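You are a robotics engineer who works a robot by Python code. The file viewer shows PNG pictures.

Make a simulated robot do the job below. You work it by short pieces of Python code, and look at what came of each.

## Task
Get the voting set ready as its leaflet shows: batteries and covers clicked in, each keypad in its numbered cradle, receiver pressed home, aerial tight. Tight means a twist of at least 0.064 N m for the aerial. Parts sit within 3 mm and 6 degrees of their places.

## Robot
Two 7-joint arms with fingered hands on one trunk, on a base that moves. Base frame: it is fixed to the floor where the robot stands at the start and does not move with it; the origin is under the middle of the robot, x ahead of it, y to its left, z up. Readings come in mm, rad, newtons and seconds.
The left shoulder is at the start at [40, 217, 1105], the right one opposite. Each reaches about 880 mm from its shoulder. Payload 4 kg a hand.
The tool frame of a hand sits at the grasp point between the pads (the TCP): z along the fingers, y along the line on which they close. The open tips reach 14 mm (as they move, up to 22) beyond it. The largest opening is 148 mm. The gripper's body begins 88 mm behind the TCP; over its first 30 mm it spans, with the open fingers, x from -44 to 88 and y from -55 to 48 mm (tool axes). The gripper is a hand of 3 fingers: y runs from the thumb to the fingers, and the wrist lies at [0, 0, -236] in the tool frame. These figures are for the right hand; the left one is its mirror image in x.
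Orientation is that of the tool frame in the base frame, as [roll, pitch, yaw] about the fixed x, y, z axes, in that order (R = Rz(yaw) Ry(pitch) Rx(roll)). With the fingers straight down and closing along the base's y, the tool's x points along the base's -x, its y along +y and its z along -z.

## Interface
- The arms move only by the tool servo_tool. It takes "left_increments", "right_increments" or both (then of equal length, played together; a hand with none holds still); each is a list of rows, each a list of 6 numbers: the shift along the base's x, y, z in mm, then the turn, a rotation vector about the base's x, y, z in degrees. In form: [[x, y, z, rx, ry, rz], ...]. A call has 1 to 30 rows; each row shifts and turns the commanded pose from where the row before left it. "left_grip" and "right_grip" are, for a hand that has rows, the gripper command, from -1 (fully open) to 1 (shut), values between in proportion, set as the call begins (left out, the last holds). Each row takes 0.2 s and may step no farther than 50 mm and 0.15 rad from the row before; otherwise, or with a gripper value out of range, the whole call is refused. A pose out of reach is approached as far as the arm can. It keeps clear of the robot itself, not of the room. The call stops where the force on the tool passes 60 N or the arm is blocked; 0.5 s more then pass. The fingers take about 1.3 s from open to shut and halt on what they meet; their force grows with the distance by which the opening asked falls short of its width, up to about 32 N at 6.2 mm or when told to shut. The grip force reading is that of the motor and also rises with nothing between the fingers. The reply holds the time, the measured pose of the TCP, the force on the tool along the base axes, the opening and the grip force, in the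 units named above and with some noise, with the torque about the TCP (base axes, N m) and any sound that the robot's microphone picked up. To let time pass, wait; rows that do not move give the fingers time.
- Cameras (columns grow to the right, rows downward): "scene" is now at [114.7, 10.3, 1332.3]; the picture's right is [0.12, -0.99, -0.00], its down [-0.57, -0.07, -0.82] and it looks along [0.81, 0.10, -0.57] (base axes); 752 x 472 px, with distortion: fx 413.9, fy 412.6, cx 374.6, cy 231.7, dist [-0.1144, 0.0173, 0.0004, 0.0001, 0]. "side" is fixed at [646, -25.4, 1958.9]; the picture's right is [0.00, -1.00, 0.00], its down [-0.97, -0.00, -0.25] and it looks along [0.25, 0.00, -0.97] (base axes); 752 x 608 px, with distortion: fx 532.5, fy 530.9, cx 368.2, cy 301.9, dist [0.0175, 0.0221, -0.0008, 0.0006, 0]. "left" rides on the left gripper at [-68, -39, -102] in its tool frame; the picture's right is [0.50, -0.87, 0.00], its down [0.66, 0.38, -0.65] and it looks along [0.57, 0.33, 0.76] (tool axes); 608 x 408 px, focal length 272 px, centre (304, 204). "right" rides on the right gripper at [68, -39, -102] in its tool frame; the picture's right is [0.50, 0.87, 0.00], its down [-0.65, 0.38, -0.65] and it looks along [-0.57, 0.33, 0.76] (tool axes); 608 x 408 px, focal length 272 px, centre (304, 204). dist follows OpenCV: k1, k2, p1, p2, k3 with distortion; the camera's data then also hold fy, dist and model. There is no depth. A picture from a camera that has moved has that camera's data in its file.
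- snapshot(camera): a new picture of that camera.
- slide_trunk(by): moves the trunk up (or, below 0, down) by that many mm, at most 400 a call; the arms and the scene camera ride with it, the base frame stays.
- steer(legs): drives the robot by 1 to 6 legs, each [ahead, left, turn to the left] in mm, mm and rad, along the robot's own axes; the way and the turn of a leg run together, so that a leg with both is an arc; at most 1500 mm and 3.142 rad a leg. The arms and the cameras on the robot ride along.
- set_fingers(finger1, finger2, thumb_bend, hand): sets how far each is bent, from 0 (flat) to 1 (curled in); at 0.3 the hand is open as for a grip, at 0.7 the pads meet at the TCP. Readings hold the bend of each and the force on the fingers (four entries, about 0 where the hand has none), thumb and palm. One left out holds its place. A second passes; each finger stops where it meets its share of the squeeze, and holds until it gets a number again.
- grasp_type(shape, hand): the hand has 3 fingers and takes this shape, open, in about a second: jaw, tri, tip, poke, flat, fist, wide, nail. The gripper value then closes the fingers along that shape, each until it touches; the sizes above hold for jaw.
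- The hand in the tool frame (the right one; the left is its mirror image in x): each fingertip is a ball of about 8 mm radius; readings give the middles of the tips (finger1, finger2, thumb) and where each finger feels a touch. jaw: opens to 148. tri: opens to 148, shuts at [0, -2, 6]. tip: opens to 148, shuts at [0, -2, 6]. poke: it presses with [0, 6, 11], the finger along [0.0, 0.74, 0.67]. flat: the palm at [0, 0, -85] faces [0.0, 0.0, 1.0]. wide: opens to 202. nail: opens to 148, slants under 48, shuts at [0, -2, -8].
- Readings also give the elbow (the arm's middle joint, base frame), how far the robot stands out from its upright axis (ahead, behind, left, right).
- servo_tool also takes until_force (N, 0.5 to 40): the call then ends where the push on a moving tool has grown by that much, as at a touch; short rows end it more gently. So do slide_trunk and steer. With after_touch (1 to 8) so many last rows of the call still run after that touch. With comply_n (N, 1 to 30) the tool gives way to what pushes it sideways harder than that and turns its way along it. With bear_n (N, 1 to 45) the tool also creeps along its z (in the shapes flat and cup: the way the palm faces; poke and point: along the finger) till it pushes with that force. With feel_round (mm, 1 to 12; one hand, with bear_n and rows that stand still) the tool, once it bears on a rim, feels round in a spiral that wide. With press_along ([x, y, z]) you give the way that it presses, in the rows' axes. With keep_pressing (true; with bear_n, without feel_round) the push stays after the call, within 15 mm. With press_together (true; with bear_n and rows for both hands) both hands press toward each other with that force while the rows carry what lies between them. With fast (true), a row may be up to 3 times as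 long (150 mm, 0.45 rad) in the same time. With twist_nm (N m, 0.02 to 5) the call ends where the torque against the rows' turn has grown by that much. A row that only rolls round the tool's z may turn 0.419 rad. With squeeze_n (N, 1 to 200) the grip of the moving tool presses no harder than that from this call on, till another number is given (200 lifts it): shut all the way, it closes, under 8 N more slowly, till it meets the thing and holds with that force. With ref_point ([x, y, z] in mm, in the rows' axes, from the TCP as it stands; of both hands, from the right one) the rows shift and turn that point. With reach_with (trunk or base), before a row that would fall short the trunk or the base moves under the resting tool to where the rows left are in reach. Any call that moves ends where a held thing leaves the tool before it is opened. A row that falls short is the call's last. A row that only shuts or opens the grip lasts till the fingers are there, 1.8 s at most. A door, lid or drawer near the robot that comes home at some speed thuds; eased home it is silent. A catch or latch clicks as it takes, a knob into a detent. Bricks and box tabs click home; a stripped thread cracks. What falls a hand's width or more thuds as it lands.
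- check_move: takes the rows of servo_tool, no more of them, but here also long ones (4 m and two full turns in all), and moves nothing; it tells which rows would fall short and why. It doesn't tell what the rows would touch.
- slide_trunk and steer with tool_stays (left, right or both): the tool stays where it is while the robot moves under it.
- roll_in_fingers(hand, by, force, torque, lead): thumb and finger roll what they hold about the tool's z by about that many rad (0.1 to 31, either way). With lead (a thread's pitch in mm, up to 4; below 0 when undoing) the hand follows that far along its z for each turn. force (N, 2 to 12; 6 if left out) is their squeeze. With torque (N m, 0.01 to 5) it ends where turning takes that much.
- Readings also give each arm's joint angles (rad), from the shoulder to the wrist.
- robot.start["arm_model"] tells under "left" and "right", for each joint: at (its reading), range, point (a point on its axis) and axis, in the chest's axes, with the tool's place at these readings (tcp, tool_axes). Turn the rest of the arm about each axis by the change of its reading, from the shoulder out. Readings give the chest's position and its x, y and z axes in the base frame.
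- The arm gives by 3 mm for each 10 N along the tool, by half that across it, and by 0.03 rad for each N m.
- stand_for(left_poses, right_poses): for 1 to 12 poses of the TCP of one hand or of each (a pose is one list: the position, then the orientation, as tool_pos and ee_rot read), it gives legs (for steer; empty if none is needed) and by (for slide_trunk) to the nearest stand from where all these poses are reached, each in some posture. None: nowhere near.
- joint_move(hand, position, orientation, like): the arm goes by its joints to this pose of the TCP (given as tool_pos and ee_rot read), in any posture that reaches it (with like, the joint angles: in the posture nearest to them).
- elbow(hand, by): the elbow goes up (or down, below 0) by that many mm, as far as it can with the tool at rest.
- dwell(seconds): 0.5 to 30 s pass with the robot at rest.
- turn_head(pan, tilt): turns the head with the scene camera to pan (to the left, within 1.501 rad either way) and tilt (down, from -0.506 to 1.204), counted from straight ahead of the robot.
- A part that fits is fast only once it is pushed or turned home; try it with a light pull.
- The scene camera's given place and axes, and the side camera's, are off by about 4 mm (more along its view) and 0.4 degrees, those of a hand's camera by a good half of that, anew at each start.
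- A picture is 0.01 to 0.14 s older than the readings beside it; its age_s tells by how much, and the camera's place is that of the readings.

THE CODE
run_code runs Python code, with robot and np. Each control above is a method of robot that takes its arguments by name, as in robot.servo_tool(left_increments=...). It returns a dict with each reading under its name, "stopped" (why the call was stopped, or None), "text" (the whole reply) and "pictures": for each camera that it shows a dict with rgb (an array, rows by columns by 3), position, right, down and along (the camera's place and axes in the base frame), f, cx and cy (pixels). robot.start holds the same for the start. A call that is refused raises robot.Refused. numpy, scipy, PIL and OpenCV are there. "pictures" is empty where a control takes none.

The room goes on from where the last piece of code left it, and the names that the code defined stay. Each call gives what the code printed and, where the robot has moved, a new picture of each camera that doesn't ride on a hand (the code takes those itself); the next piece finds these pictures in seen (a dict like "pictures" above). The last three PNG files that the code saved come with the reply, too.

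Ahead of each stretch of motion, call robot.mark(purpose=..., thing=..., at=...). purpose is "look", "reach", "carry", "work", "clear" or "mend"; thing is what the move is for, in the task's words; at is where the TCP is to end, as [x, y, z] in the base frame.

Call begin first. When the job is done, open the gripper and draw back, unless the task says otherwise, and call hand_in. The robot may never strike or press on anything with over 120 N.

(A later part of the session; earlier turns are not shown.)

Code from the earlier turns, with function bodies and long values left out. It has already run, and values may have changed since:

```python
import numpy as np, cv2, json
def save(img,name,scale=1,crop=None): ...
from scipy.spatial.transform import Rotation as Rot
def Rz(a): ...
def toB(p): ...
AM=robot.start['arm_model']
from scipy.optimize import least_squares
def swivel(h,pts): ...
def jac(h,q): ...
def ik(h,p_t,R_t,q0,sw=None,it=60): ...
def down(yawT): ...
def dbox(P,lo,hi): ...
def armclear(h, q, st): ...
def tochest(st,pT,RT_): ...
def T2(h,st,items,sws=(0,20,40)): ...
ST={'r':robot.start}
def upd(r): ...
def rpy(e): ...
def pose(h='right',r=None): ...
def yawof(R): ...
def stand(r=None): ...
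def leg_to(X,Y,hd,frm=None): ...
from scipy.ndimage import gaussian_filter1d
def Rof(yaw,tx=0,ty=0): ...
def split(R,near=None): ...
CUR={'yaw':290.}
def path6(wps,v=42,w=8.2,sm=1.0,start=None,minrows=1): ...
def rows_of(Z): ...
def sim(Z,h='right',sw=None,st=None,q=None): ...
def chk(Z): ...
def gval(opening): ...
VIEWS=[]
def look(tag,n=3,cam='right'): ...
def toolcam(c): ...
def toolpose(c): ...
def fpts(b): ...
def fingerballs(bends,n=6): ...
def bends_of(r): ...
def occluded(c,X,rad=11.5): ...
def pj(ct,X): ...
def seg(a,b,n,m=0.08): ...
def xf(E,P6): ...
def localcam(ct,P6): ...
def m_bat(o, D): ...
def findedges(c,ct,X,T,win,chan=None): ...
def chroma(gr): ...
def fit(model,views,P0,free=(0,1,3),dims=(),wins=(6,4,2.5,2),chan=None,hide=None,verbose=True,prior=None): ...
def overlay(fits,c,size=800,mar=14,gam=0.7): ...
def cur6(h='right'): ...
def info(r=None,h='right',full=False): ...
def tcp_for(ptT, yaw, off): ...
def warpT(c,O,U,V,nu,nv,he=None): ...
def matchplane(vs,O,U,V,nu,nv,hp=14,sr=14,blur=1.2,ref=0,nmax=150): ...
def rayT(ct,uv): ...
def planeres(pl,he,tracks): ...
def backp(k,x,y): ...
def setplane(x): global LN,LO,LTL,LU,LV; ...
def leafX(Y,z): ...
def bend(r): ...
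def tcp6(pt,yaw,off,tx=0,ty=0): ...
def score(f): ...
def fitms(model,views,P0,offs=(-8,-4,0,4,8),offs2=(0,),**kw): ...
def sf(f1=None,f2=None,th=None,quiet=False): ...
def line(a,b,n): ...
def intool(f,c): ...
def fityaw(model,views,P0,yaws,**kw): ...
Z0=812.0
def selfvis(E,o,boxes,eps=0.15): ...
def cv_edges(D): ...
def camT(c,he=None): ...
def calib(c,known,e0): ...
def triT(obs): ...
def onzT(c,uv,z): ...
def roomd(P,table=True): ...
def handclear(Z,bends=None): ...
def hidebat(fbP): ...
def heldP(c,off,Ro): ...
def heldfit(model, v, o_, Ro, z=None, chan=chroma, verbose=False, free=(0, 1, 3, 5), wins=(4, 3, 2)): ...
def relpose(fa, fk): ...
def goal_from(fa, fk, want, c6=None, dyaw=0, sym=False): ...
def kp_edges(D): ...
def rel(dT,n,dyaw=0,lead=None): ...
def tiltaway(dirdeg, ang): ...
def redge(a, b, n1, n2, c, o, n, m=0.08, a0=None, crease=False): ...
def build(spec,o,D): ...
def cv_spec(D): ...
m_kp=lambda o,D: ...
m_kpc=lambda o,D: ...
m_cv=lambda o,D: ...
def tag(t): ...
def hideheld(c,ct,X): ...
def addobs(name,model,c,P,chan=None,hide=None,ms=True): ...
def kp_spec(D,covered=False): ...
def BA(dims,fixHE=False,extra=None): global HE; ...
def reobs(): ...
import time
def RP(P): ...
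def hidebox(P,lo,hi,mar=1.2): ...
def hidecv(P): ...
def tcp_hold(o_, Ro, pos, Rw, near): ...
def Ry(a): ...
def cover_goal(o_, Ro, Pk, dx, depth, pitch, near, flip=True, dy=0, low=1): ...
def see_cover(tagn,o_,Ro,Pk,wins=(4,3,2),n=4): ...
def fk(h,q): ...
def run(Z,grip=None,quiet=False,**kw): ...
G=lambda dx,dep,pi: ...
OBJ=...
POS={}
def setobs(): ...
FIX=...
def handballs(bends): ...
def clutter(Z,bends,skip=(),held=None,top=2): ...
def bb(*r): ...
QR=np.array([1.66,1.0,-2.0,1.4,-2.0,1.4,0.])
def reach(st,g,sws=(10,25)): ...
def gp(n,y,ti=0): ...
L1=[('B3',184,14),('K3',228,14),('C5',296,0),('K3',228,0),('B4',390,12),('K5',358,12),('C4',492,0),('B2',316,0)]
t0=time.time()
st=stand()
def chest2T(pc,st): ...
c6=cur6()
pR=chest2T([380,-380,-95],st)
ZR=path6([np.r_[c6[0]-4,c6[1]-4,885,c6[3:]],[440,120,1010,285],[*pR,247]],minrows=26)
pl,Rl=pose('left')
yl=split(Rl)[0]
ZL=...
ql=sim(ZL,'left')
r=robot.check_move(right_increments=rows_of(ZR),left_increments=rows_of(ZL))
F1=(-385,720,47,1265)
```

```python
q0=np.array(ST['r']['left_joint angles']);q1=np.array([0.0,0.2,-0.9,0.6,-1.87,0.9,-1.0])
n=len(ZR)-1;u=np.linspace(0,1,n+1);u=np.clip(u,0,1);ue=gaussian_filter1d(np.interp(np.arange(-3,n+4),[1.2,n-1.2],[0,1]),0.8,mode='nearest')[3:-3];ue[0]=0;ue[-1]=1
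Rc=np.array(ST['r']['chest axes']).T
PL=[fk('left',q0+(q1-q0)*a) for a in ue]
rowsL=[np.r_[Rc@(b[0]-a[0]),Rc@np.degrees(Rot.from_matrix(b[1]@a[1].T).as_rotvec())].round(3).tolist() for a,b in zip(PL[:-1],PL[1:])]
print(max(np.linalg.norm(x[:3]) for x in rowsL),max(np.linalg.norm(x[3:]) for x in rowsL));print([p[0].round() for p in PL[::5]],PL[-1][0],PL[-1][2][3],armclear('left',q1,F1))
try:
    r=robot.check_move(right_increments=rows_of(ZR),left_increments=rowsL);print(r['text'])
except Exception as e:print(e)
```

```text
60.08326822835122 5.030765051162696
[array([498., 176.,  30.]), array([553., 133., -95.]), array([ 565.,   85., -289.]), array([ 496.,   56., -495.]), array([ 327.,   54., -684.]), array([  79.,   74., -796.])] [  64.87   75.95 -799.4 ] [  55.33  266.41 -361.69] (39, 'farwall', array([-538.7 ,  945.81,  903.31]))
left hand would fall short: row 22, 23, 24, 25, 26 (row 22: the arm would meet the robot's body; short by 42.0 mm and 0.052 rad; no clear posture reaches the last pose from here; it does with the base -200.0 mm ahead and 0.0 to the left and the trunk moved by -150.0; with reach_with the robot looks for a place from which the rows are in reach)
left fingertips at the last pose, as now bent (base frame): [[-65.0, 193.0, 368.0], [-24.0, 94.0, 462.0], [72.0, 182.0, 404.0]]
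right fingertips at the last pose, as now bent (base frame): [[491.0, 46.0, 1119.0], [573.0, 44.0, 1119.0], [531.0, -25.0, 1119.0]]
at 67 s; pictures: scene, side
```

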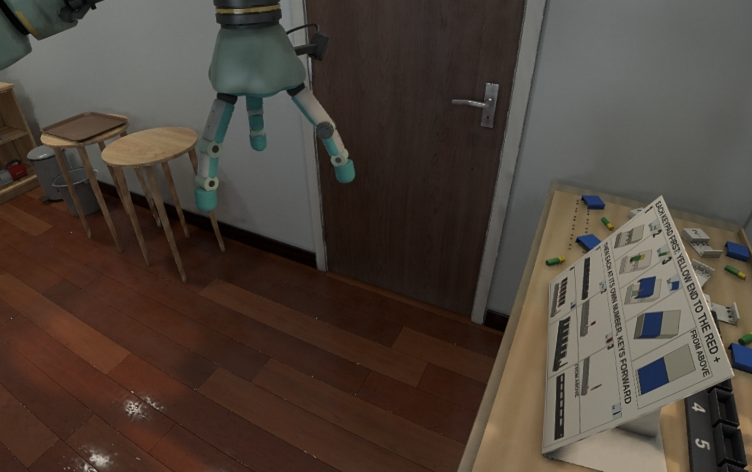

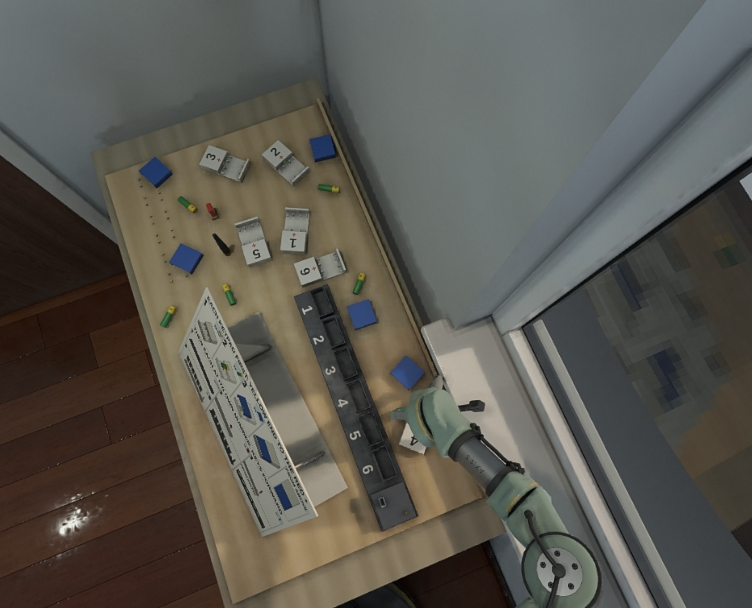

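```python
def leftrows(q1,n,pull=0.5):
    ue=gaussian_filter1d(np.interp(np.arange(-3,n+4),[1.0,n-1.0],[0,1]),0.7,mode='nearest')[3:-3];ue[0]=0;ue[-1]=1
    PL=[fk('left',q0+(q1-q0)*a) for a in np.linspace(0,1,200)];P_=np.array([p[0] for p in PL]);P_=P_*(1-pull)+pull*np.linspace(P_[0],P_[-1],200)
    s_=np.r_[0,np.cumsum(np.linalg.norm(np.diff(P_,axis=0),axis=1))];idx=np.round(np.interp(ue,s_/s_[-1],np.arange(200))).astype(int)
    return [np.r_[Rc@(P_[b]-P_[a]),Rc@np.degrees(Rot.from_matrix(PL[b][1]@PL[a][1].T).as_rotvec())].round(3).tolist() for a,b in zip(idx[:-1],idx[1:])],P_[idx]
def cost(q):
    p,R,pts,_=fk('left',q);return np.r_[(p-[0,320,-810])/20,(pts[3]-[-70,280,-340])/30,(pts[5]-[0,290,-590])/20,(q-q0)*[0,0,.5,0,1.5,0,1.5],(q[5]-0.6)*2]
s=least_squares(cost,[-.2,.2,-.7,.7,-1.8,.6,-1.4]);q1=s.x;print(q1,fk('left',q1)[0],fk('left',q1)[2][[3,5]],armclear('left',q1,F1))
rowsL,PLp=leftrows(q1,len(ZR)-1,0.6);print(PLp[::4].round(),max(np.linalg.norm(x[:3]) for x in rowsL),max(np.linalg.norm(x[3:]) for x in rowsL))
r=robot.check_move(right_increments=rows_of(ZR),left_increments=rowsL);print(r['text'])
```

```text
[-0.47  0.2  -0.09  0.95 -3.07  0.58 -1.48] [   1.21  311.05 -827.99] [[ -98.21  286.31 -333.43]
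 [   4.88  303.67 -592.52]] (57, 'farwall', array([-657.97,  847.09,  931.57]))
[[ 498.  176.   30.]
 [ 484.  169. -101.]
 [ 445.  169. -271.]
 [ 382.  186. -436.]
 [ 294.  217. -584.]
 [ 179.  258. -713.]
 [  39.  300. -810.]] 48.75923512525601 4.023486423488962
left hand would fall short: row 19, 20, 21, 22, 23, 24, 25, 26 (row 19: joint 5 at its end (1 is at the shoulder); short by 11.0 mm and 0.017 rad; another posture of the arm reaches the last pose; with reach_with the robot looks for a place from which the rows are in reach)
left fingertips at the last pose, as now bent (base frame): [[-205.0, 377.0, 383.0], [-283.0, 258.0, 385.0], [-142.0, 250.0, 379.0]]
right fingertips at the last pose, as now bent (base frame): [[491.0, 46.0, 1119.0], [573.0, 44.0, 1119.0], [531.0, -25.0, 1119.0]]
at 67 s; pictures: scene, side
```

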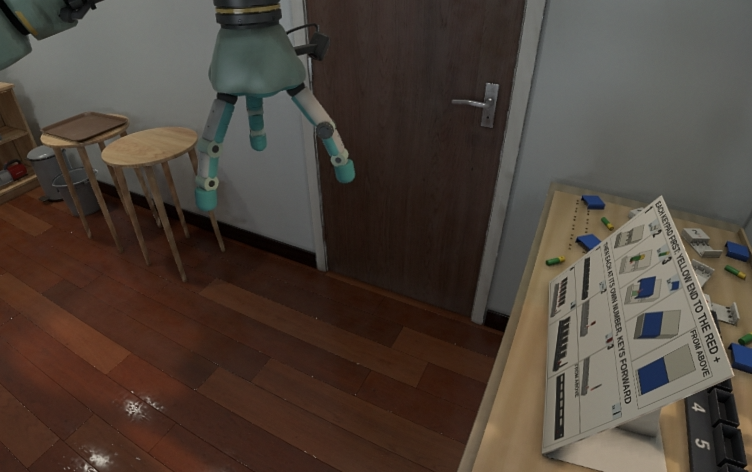

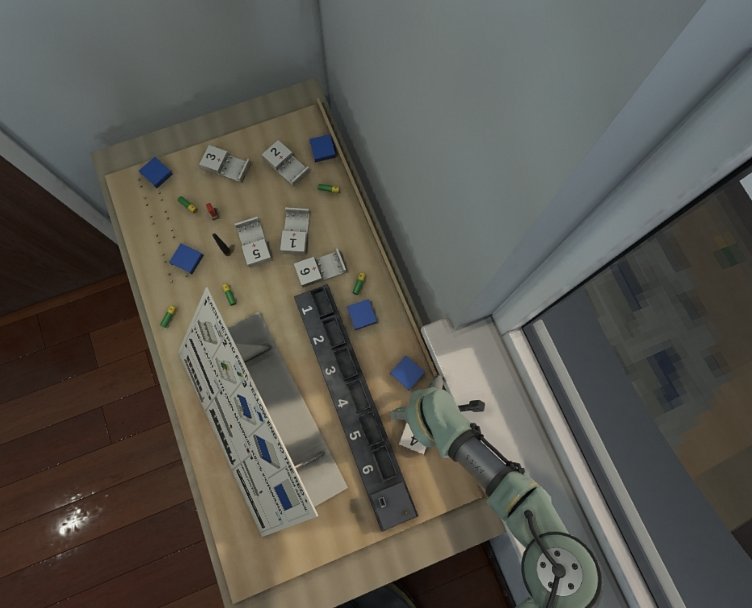

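```python
done=False
for lim,pull in((-2.3,0.5),(-2.1,0.5),(-2.0,0.3)):
    s=least_squares(cost,[-.2,.2,-.7,.7,-1.8,.6,-1.4],bounds=([-1,.1,-2,.3,lim,.45,-2.8],[1,1,1,2,0,2,2.8]));q1=s.x
    rowsL,PLp=leftrows(q1,len(ZR)-1,pull);mx=max(np.linalg.norm(x[:3]) for x in rowsL)
    r=robot.check_move(right_increments=rows_of(ZR),left_increments=rowsL);print(q1,fk('left',q1)[0],fk('left',q1)[2][[3,5]].ravel(),armclear('left',q1,F1)[:2],mx,r['text'][:200])
    if 'short' not in r['text'] and mx<50:
        robot.mark(purpose='clear',thing='keypad 4',at=toB(ZR[-1][:3]).tolist())
        r=upd(robot.servo_tool(right_increments=rows_of(ZR),left_increments=rowsL));CUR['yaw']=247;info();print(r['left_joint angles'],r['stands out']);done=True;break
```

```text
[-0.45  0.17  0.08  0.83 -2.3   0.45 -1.48] [  16.21  296.01 -831.68] [ -94.12  279.55 -336.35  -17.69  327.83 -600.71] (22, 'farwall') 50.649973129311725 every row is in reach
left fingertips at the last pose, as now bent (base frame): [[-243.0, 353.0, 367.0], [-211.0, 215.0, 375.0], [-109.0, 313.0, 394.0]]
right fingertips at the last pose, as now ben
[-0.45  0.16  0.11  0.79 -2.1   0.45 -1.48] [  20.15  293.82 -831.65] [ -91.62  278.12 -337.56  -23.99  331.58 -603.32] (21, 'farwall') 48.97681849610078 left hand would fall short: row 19, 20, 21, 22, 23, 24, 25, 26 (row 19: the arm would meet the robot's body; short by 41.0 mm and 0.087 rad; another posture of the arm reaches the last pose; with reac
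[-0.44  0.16  0.12  0.77 -2.    0.45 -1.48] [  22.21  293.18 -831.68] [ -90.13  277.49 -338.23  -27.34  332.83 -604.78] (22, 'farwall') 54.12369523600546 every row is in reach
left fingertips at the last pose, as now bent (base frame): [[-251.0, 333.0, 359.0], [-176.0, 214.0, 379.0], [-114.0, 340.0, 397.0]]
right fingertips at the last pose, as now ben
at 67 s; pictures: scene, side
```

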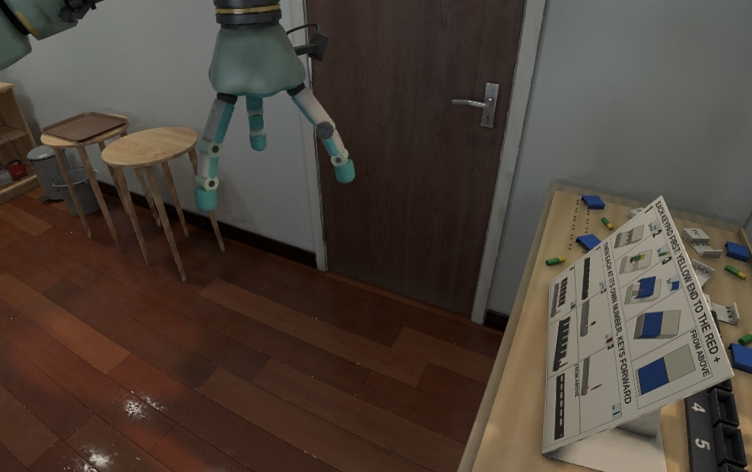

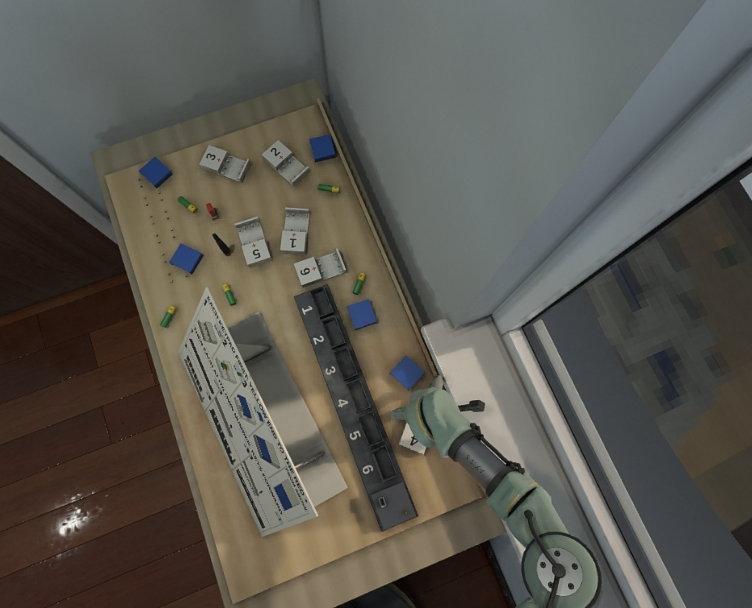

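```python
ZR=path6([np.r_[c6[0]-4,c6[1]-4,885,c6[3:]],[440,120,1010,285],[*pR,247]],minrows=28)
s=least_squares(cost,[-.2,.2,-.7,.7,-1.8,.6,-1.4],bounds=([-1,.1,-2,.3,-2.3,.45,-2.8],[1,1,1,2,0,2,2.8]));q1=s.x
rowsL,PLp=leftrows(q1,len(ZR)-1,0.5);mx=max(np.linalg.norm(x[:3]) for x in rowsL)
r=robot.check_move(right_increments=rows_of(ZR),left_increments=rowsL);print(mx,r['text'][:200])
if 'short' not in r['text'] and mx<50:
    robot.mark(purpose='clear',thing='keypad 4',at=toB(ZR[-1][:3]).tolist())
    r=upd(robot.servo_tool(right_increments=rows_of(ZR),left_increments=rowsL));CUR['yaw']=247;info();print(r['left_joint angles'],r['stands out'])
    F1=(-385,705,47,1265);ql=np.array(r['left_joint angles']);print(armclear('left',ql,F1))
    mid=(-335,-325,92);legs=[leg_to(*mid),leg_to(*F1[:3],frm=mid)];print(legs)
    def trace(legs,s0):
        out=[];s=np.array(s0[:3],float)
        for a,l,th in legs:
            for k in range(20):
                s[:2]+=(Rz(np.radians(s[2])+th/40)@[a/20,l/20,0])[:2];s[2]+=np.degrees(th)/20;out.append(s.copy())
        return np.array(out)
    TRc=trace(legs,stand());print(TRc[-1],'base gap',dbox(np.c_[TRc[:,:2],np.full(40,500)],[-20,-80,0],[553,1044,812]).min()-280)
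    qr=np.array(r['right_joint angles'])
    print(min(armclear('right',qr,(*s_,1265))[:2] for s_ in TRc),min(armclear('left',ql,(*s_,1265))[:2] for s_ in TRc))
```

```text
46.5532644290387 every row is in reach
left fingertips at the last pose, as now bent (base frame): [[-243.0, 353.0, 367.0], [-210.0, 215.0, 375.0], [-109.0, 313.0, 394.0]]
right fingertips at the last pose, as now ben
t 73.4 stop None | [ 267.46   96.06 1125.16  247.16   -0.35    0.19] | F [ 0.91 -0.14 -0.4 ] M [-0.01  0.01 -0.02] w 65.9 gf 0.0
   ff [0.1, 0.1, 0.1, 0.1, 0.1, 0.0] tips [[41.1, 23.0, 6.2], [-40.5, 23.7, 5.6], [-0.3, -46.9, 5.6]] | q7 2.25 sw -9 clear (118, 'leaflet')
[-0.154, 0.499, -1.351, 0.754, -1.086, -0.197, -1.086] [463.0, 276.0, 432.0, 620.0]
(34, 'farwall', array([-654.94,  952.13,  933.86]))
[[142.11842952782797, 355.34317064765565, -0.30837660476391404], [972.0538714662056, 418.21360014167675, -0.7853981633974483]]
[-385.01  705.07   47.  ] base gap 32.364932942178484
(133, 'window') (33, 'farwall')
at 73 s; pictures: scene, side
```

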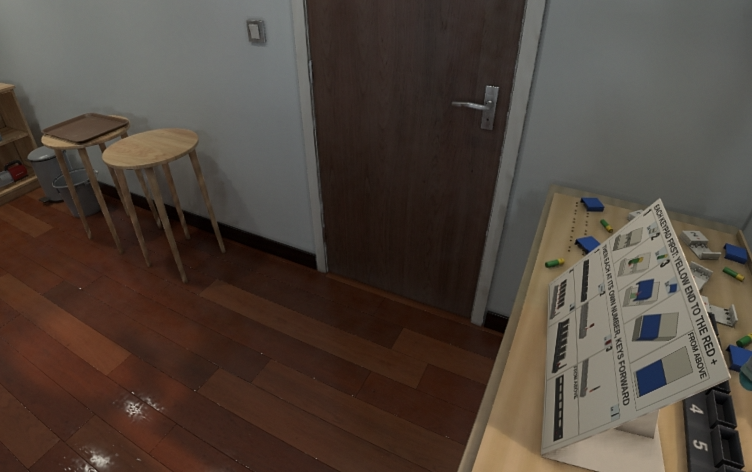

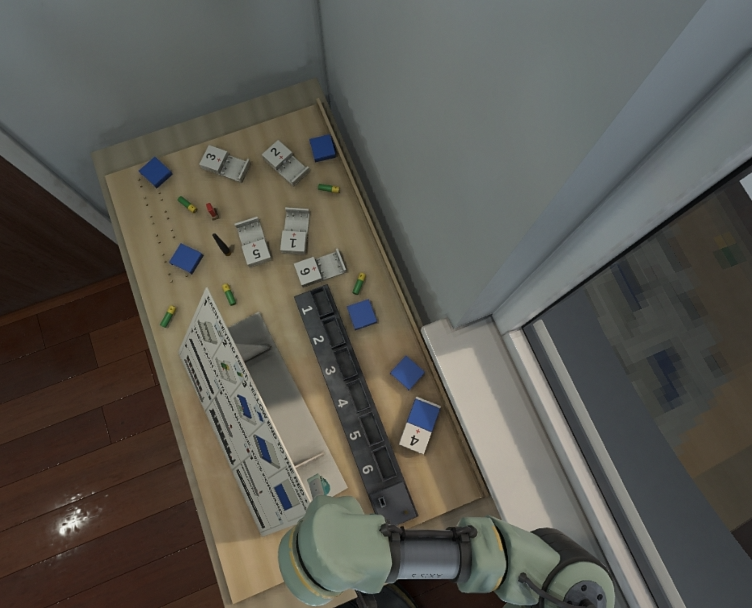

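```python
F1=(-388,695,48,1265)
robot.mark(purpose='reach',thing='battery',at=toB([177,590,830]).tolist())
r=upd(robot.slide_trunk(by=float(1267-stand()[3])))
legs=[leg_to(*mid),leg_to(*F1[:3],frm=mid)]
r=upd(robot.steer(legs=legs));CUR['yaw']=185;info();print(stand(),armclear('left',np.array(r['left_joint angles']),stand()))
v=look('F1a',3);save(v['rgb'],'a.png',2)
```

```text
t 83.0 stop None | [ 113.76  745.24 1166.61  188.98   -0.11    0.09] | F [-0.19  0.61  0.5 ] M [ 0.02 -0.03  0.02] w 65.9 gf 0.1
   ff [0.0, 0.0, 0.0, 0.0, 0.0, 0.0] tips [[41.1, 23.0, 6.2], [-40.5, 23.7, 5.6], [-0.3, -46.9, 5.6]] | q7 2.25 sw -9 clear (198, 'leaflet')
   >> ['cut short: leg 2']
(np.float64(-426.50947932409), np.float64(678.1206517199141), np.float64(51.47477854465653), np.float64(1264.8)) (77, 'farwall', array([-714.56,  902.84,  933.4 ]))
at 83 s; pictures: scene, side, a.png
```

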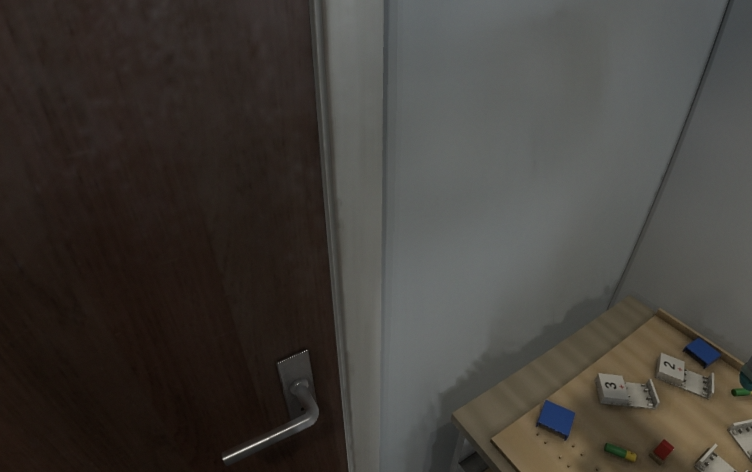

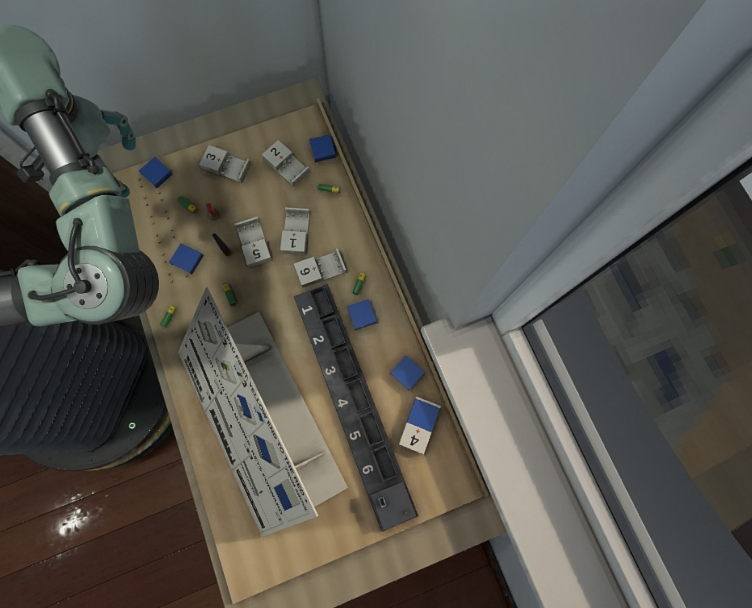

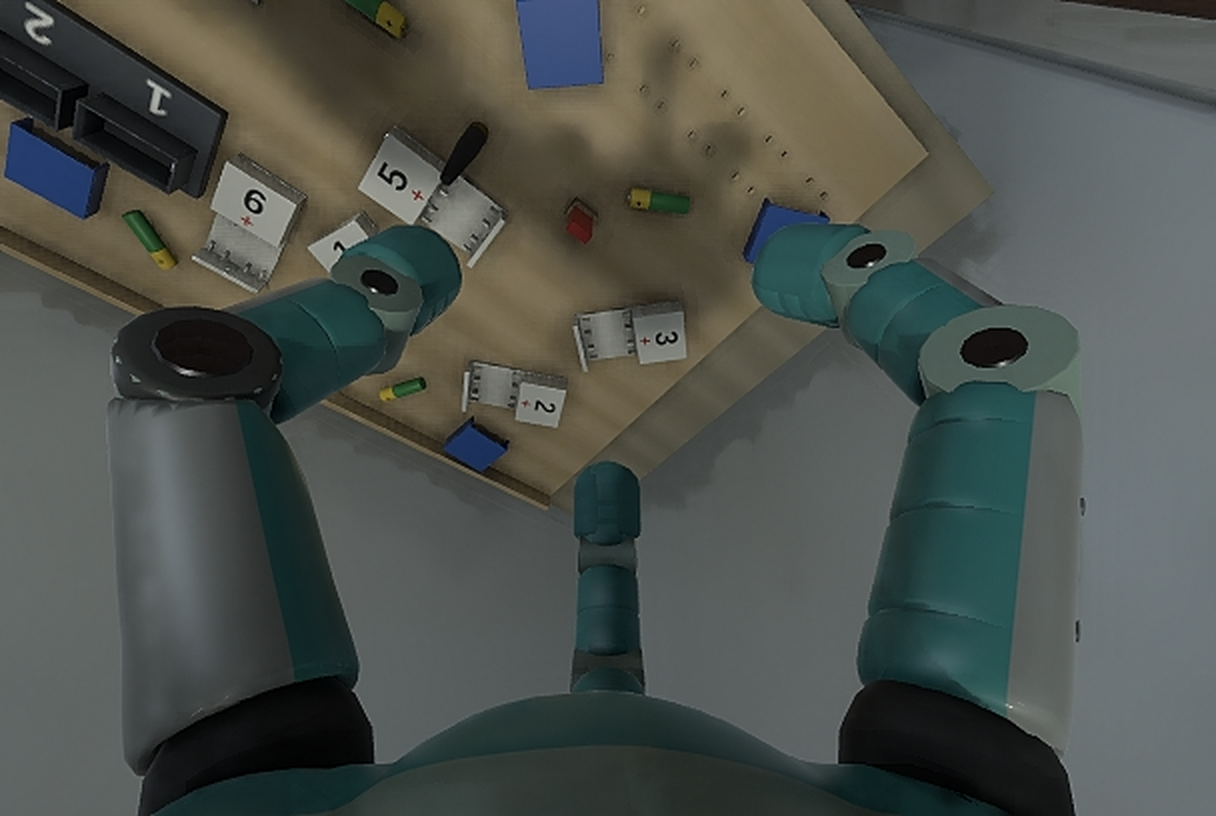

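```python
print(ST['r']['text'])
for n in('K5','K3','K2','K6','B3','B4','B5','B6','C4','C3','C6'):
    mo,_,ch=OBJ[n];f=fitms(mo,[v],POS[n],offs=(-4,0,4),offs2=(-4,0,4),wins=(3,2),chan=ch);print('   ',n,'diff',(f['P']-POS[n])[[0,1,3]])
st=stand()
for n,y,ti in L1:print('  ',n,*reach(st,gp(n,y,ti)))
```

```text
time: 83.0
left_tool_pos: [930.8, 1157.7, 426.1]
left_ee_rot: [-2.957, -0.057, -2.36]
left_ft_force: [0.2, -0.3, 0.5]
left_ft_torque: [-0.02, -0.03, -0.02]
left_width: 148.1
left_grasp_force: 0.0
left_shape: jaw
left_bend: [0.3, 0.3, 0.3]
left_finger forces: [0.1, 0.0, 0.0, 0.1, 0.1, 0.0]
left_fingertips: [[-70.9, 41.0, 6.1], [70.9, 40.7, 6.1], [0.0, -81.7, 6.3]]
left_joint angles: [-0.155, 0.497, -1.347, 0.75, -1.1, -0.197, -1.073]
left_elbow: [925.2, 1232.1, 934.9]
right_tool_pos: [1079.6, 404.5, 1168.6]
right_ee_rot: [-3.14, -0.003, 2.102]
right_ft_force: [0.5, 0.4, 0.5]
right_ft_torque: [-0.02, -0.03, 0.02]
right_width: 65.9
right_grasp_force: 0.1
right_shape: fingers
right_bend: [0.49, 0.49, 0.49]
right_finger forces: [0.0, 0.0, 0.0, 0.0, 0.0, 0.0]
right_fingertips: [[41.1, 23.0, 6.2], [-40.5, 23.7, 5.6], [-0.3, -46.9, 5.6]]
right_joint angles: [1.962, 1.236, -1.583, 1.998, -2.159, 2.332, 2.251]
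right_elbow: [832.2, 301.8, 1323.1]
trunk travel left (down, up): [-437.0, 69.0]
robot x, y, heading: [823.0, 883.7, -0.296]
stands out: [463.0, 276.0, 431.0, 621.0]
chest position: [824.4, 880.9, 1264.8]
chest axes: [[0.9562, -0.2928, -0.0017], [0.2928, 0.9562, 0.0007], [0.0014, -0.0012, 1.0]]
head pan, tilt: [0.122, 0.602]
cut short: leg 2
fit [266.53 707.54 812.   268.22   0.     0.  ] {} n 144 med 0.13 in 0.96
    K5 diff [-0.57  1.69  0.31]
fit [281.27 881.77 812.   137.88   0.     0.  ] {} n 164 med 0.14 in 0.90
    K3 diff [-2.37  0.75 -0.15]
fit [407.89 828.09 812.   115.06   0.     0.  ] {} n 164 med 0.18 in 0.87
    K2 diff [-1.94  2.4  -0.04]
fit [407.25 573.8  812.   179.47   0.     0.  ] {} n 164 med 0.15 in 0.90
    K6 diff [0.4  2.75 0.49]
fit [177.31 589.89 819.    94.78   0.     0.  ] {} n 37 med 0.09 in 0.95
    B3 diff [0.48 1.92 0.54]
fit [152.38 830.1  819.   300.93   0.     0.  ] {} n 78 med 0.11 in 0.99
    B4 diff [-1.76  0.56  1.25]
fit [470.73 752.72 819.   329.06   0.     0.  ] {} n 78 med 0.13 in 0.87
    B5 diff [-1.9   3.41  0.84]
fit [454.24 509.58 819.    47.57   0.     0.  ] {} n 78 med 0.09 in 0.82
    B6 diff [ 0.85  3.67 -0.85]
fit [113.32 703.21 812.    43.04   0.     0.  ] {} n 56 med 0.15 in 1.00
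    C4 diff [ 0.05 -0.05  0.85]
fit [435.14 440.88 812.    -0.88   0.     0.  ] {} n 75 med 0.16 in 1.00
    C3 diff [1.45 2.99 1.31]
fit [493.62 855.15 812.    -6.19   0.     0.  ] {} n 82 med 0.11 in 0.96
    C6 diff [-1.28  3.24  0.67]
   B3 459 ['sw10 ok clr 10 leaf q7 2.3 q2 1.3 q5 -2.5 yaw 184', 'sw25 ok clr 15 leaf q7 2.5 q2 1.4 q5 -2.3 yaw 184']
   K3 622 ['sw10 ok clr 76 tabl q7 1.4 q2 0.6 q5 -2.2 yaw 228', 'sw25 ok clr 76 tabl q7 1.5 q2 0.6 q5 -2.0 yaw 228']
   C5 544 ['sw10 ok clr 71 farw q7 0.8 q2 0.6 q5 -2.1 yaw 296', 'sw25 ok clr 71 farw q7 0.9 q2 0.6 q5 -1.9 yaw 296']
   K3 636 ['sw10 ok clr 77 tabl q7 1.2 q2 0.6 q5 -1.9 yaw 228', 'sw25 ok clr 77 tabl q7 1.2 q2 0.6 q5 -1.6 yaw 228']
   B4 506 ['sw10 ok clr 53 leaf q7 -1.0 q2 1.0 q5 -2.0 yaw 390', 'sw25 ok clr 76 tabl q7 -0.9 q2 1.0 q5 -1.8 yaw 390']
   K5 546 ['sw10 ok clr -1 leaf q7 -0.9 q2 1.2 q5 -1.9 yaw 358', 'sw25 ok clr 22 leaf q7 -0.9 q2 1.2 q5 -1.7 yaw 358']
   C4 412 ['sw10 ok clr 48 leaf q7 -2.7 q2 1.3 q5 -2.4 yaw 492', 'sw25 ok clr 60 leaf q7 -2.5 q2 1.3 q5 -2.3 yaw 492']
   B2 343 ['sw10 ok clr 36 leaf q7 0.3 q2 1.3 q5 -2.6 yaw 316', 'sw25 ok clr 36 leaf q7 0.6 q2 1.5 q5 -2.5 yaw 316']
at 83 s; pictures: none, as the robot has not moved
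```

```python
for n in('K5','K3','K2','K6','B3','B4','B5','B6','C4','C3','C6'):
    mo,_,ch=OBJ[n];POS[n]=fitms(mo,[v],POS[n],offs=(-3,0,3),offs2=(-3,0,3),wins=(3,2),chan=ch)['P']
POS['K1'][:2]+=[-0.6,2.3];POS['C5'][:2]+=[-2,0];setobs()
def unwrap(y,near): return y+360*np.round((near-y)/360)
def bat_goal(P_,ynear,ti,up=0,zt=10.2):
    y=min((unwrap(P_[3]+d,ynear) for d in(-90,90)),key=lambda a:abs(a-ynear));g=tcp6([P_[0],P_[1],Z0+7],y,[0,8,zt],*tiltaway(y-90,ti));g[2]+=up;return g
def plan(wps,bends,skip=(),held=None,**kw):
    Z=path6(wps,**kw);sim(Z);print('  clutter',clutter(Z[1:],bends,skip,held,3));r=robot.check_move(right_increments=rows_of(Z)[:30]);print('  check:',r['text'].split('\n')[0][:300]);return Z
g=bat_goal(POS['B3'],184,14,32);print(g)
Z=plan([np.r_[130,620,1010,185,g[4:]],np.r_[g[0]-5,g[1]+3,900,g[3:]],g],bb(30,30,30))
sim(np.vstack([Z,bat_goal(POS['B3'],184,14)]));print(clutter([bat_goal(POS['B3'],184,14)],bb(30,30,42),('B3',),None,3))
```

```text
fit [266.53 707.54 812.   268.22   0.     0.  ] {} n 144 med 0.13 in 0.96
fit [281.27 881.77 812.   137.88   0.     0.  ] {} n 164 med 0.14 in 0.90
fit [407.89 828.09 812.   115.06   0.     0.  ] {} n 164 med 0.19 in 0.87
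fit [407.25 573.8  812.   179.47   0.     0.  ] {} n 164 med 0.15 in 0.90
fit [177.31 589.89 819.    94.78   0.     0.  ] {} n 37 med 0.09 in 0.95
fit [152.38 830.1  819.   300.93   0.     0.  ] {} n 78 med 0.11 in 0.99
fit [470.73 752.72 819.   329.06   0.     0.  ] {} n 78 med 0.13 in 0.87
fit [454.24 509.58 819.    47.57   0.     0.  ] {} n 78 med 0.09 in 0.82
fit [113.32 703.21 812.    43.04   0.     0.  ] {} n 56 med 0.15 in 1.00
fit [435.14 440.88 812.    -0.88   0.     0.  ] {} n 75 med 0.16 in 1.00
fit [493.62 855.15 812.    -6.19   0.     0.  ] {} n 82 med 0.11 in 0.96
[177.75 584.62 862.83 184.78 -13.95  -1.17]
  sim sw=None: rows 12 maxerr 0.0 minclear 28 leaflet @row 10; end q [ 1.38  1.41 -1.95  1.82 -2.27  1.51  2.45] sw 24 q7 range 2.25..2.45
  clutter [('B3', 23.8, 11, 35), ('leaflet', 29.0, 7, 41), ('aerial', 30.0, 11, 56)]
  check: every row is in reach
  sim sw=None: rows 13 maxerr 0.0 minclear 19 leaflet @row 12; end q [ 1.3   1.36 -1.97  1.77 -2.25  1.39  2.51] sw 28 q7 range 2.25..2.51
[('aerial', 20.0, 0, 56), ('K5', 20.6, 0, 27), ('leaflet', 28.2, 0, 64)]
at 83 s; pictures: scene, side
```

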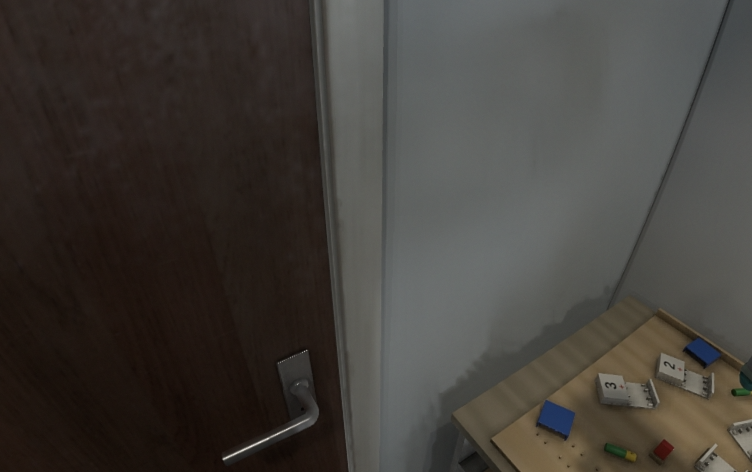

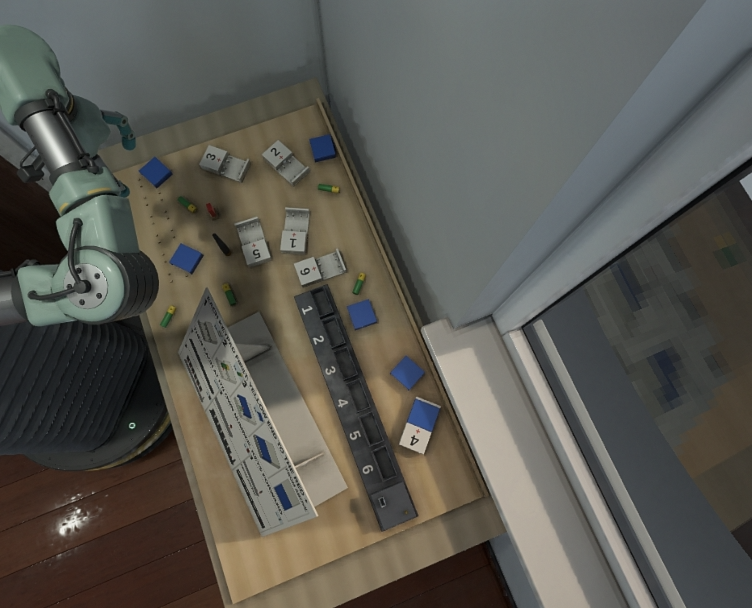

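```python
run(Z,grip=gval(44),squeeze_n=24)
def see_bat(n,tagn,z=Z0+7):
    v=look(tagn,3);P_=POS[n].copy();P_[2]=z;f=fitms(m_bat,[v],P_,offs=(-4,0,4),wins=(4,3,2),chan=chroma);f2=fit(m_bat,[v],f['P'],free=(0,1,2,3),chan=chroma,wins=(2,),verbose=False)
    print('   free z',f2['P'][:4],'in tool',intool(f,v)[0]);POS[n]=f['P'].copy();return v,f
v,f=see_bat('B3','B3a');save(v['rgb'],'a.png',2);save(overlay(f,v,600),'b.png')
```

```text
t 86.0 stop None | [177.35 584.9  863.02 184.63 -13.88  -1.1 ] | F [0.3  0.21 1.1 ] M [0.04 0.02 0.02] w 44.2 gf 0.0
   ff [0.1, 0.0, 0.0, 0.0, 0.1, 0.0] tips [[25.7, 14.6, 5.5], [-25.6, 14.8, 5.7], [0.0, -30.3, 5.5]] | q7 2.46 sw 23 clear (27, 'leaflet')
   miss [-0.4   0.29  0.19 -0.15  0.07  0.07] | tcp reading miss [-1.61 -0.21  0.87]
fit [175.78 587.57 819.    94.83   0.     0.  ] {} n 55 med 0.08 in 0.96
   free z [175.88 587.58 818.79  94.81] in tool [ 1.33 13.3  42.06]
at 86 s; pictures: scene, side, a.png, b.png
```

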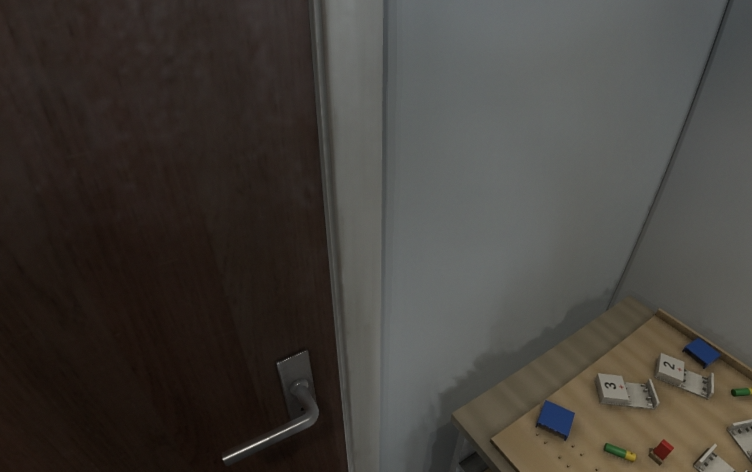

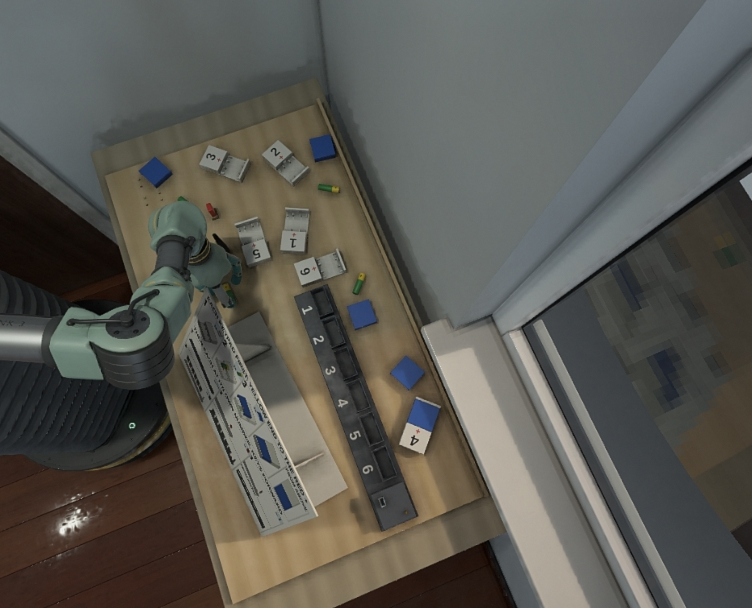

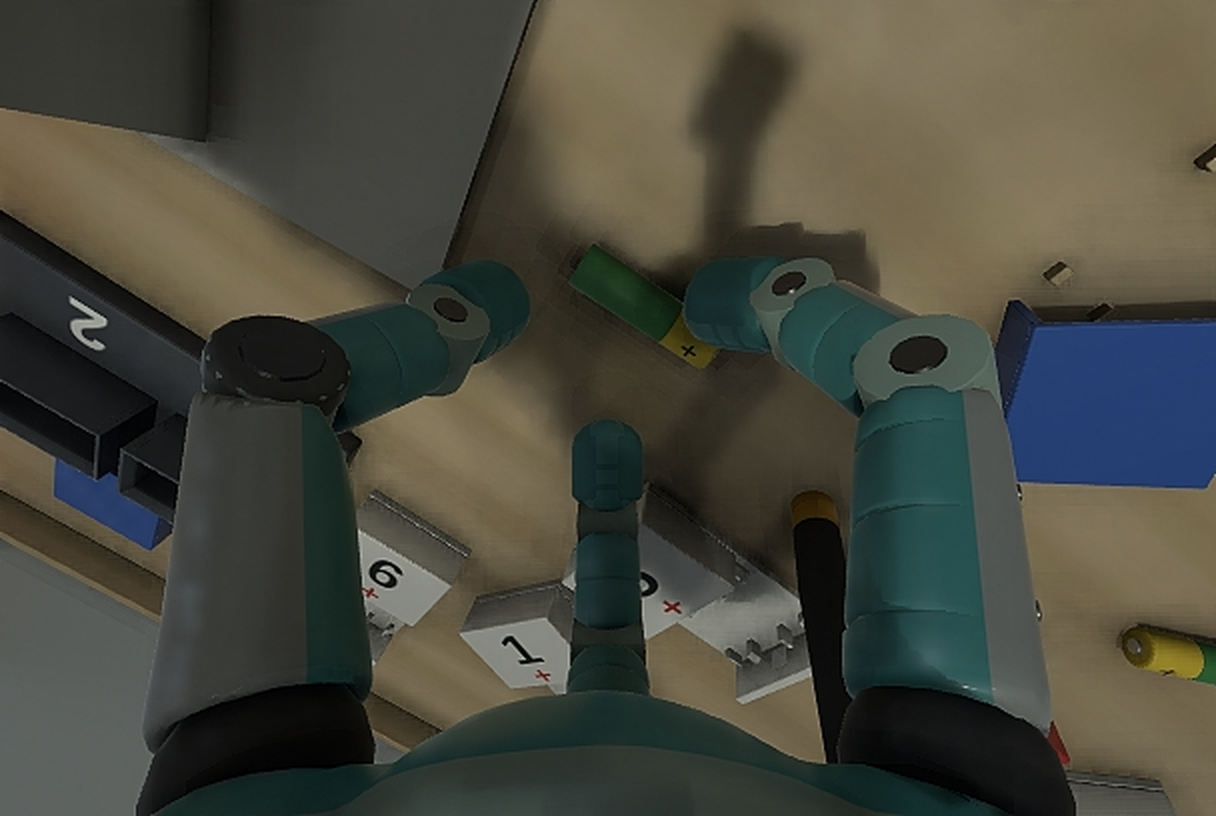

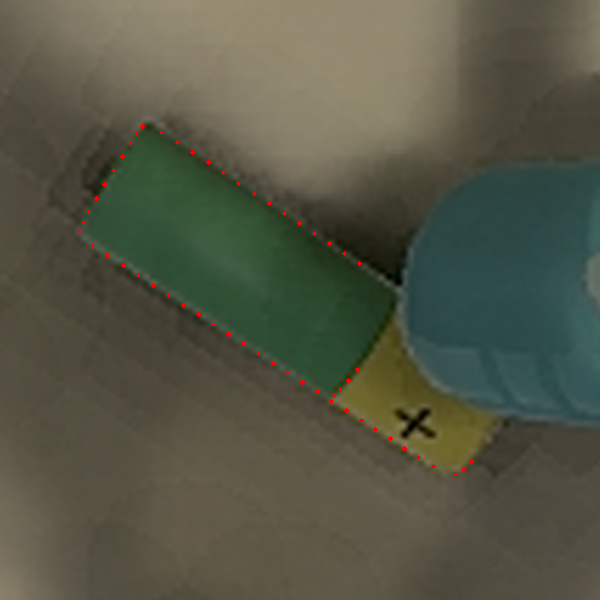

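```python
def grip_bat(n,ynear,ti,zt,th=42):
    g=bat_goal(POS[n],ynear,ti,0,zt);run(path6([g],v=12,sm=0.6))
    v,f=see_bat(n,n+'b');o_=intool(f,v)[0];touch='right_touch' in ST['r']['text']
    if touch or abs(o_[2]-zt)>1.5 or abs(o_[0])>2.0 or abs(o_[1]-8)>3:
        g=bat_goal(POS[n],ynear,ti,0.7 if touch else 0,zt)
        if touch:g[2]=max(g[2],cur6()[2]+1.2)
        run(line(cur6(),g,1));v,f=see_bat(n,n+'c')
    r=upd(robot.set_fingers(hand='right',finger1=0.9,finger2=0.9,thumb_bend=bend(th)));info()
    v=look(n+'g',3);o_,Ro=intool(f,VIEWS[-2]);best=None
    for dy in(-9,-6,-3):
        for dz in(-2,0):
            for ya in(-5,0,5):
                P_=heldP(v,o_+[0,dy,dz],Ro);P_[3]+=ya;fb=fit(m_bat,[v],P_,free=(0,1,2,3,5),chan=chroma,wins=(4,3,2),verbose=False);s_=score(fb)
                if best is None or s_>best[0]:best=(s_,fb)
    fb=fit(m_bat,[v],best[1]['P'],free=(0,1,2,3,5),chan=chroma,wins=(2,));print('   held',*intool(fb,v));return v,fb
v,fb=grip_bat('B3',184,14,11.3);save(overlay(fb,v,800,30),'b.png')
```

```text
t 87.3 stop None | [175.9  581.7  832.7  185.13 -13.94  -1.13] | F [0.65 0.28 0.5 ] M [ 0.02  0.05 -0.04] w 44.2 gf 0.1
   ff [0.1, 0.0, 0.0, 0.0, 0.0, 0.0] tips [[25.7, 14.6, 5.5], [-25.6, 14.8, 5.7], [0.0, -30.3, 5.5]] | q7 2.51 sw 28 clear (18, 'leaflet')
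   miss [-0.3  -0.87  0.8   0.31  0.01  0.04] | tcp reading miss [-0.95 -1.78  1.  ]
fit [175.35 588.39 819.    95.03   0.     0.  ] {} n 78 med 0.16 in 0.91
   free z [175.62 588.39 818.55  95.04] in tool [-0.08  9.83 11.67]
t 88.4 stop None | [175.83 581.55 832.61 185.14 -13.92  -1.14] | F [-0.29 -0.74  0.6 ] M [-0.01 -0.06 -0.03] w 31.7 gf 7.7
   ff [7.9, 8.4, 0.0, 0.1, 0.0, 0.1] tips [[11.7, 1.8, 0.4], [-11.5, 2.2, -0.1], [-0.3, -43.1, 5.4]] | q7 2.51 sw 28 clear (18, 'leaflet')
   >> ['right_mean force: [0.0, -0.02, -0.12]', 'right_touch: [[6.9, 3.5, 9.1], [-6.3, 4.4, 9.1], -]']
fit [174.59 582.78 822.44  91.7   -0.     7.26] {} n 41 med 0.11 in 1.00
   held [1.11 3.74 9.54] [[-0.06  1.   -0.01]
 [ 0.99  0.06 -0.12]
 [-0.12 -0.01 -0.99]]
at 88 s; pictures: scene, side, b.png
```

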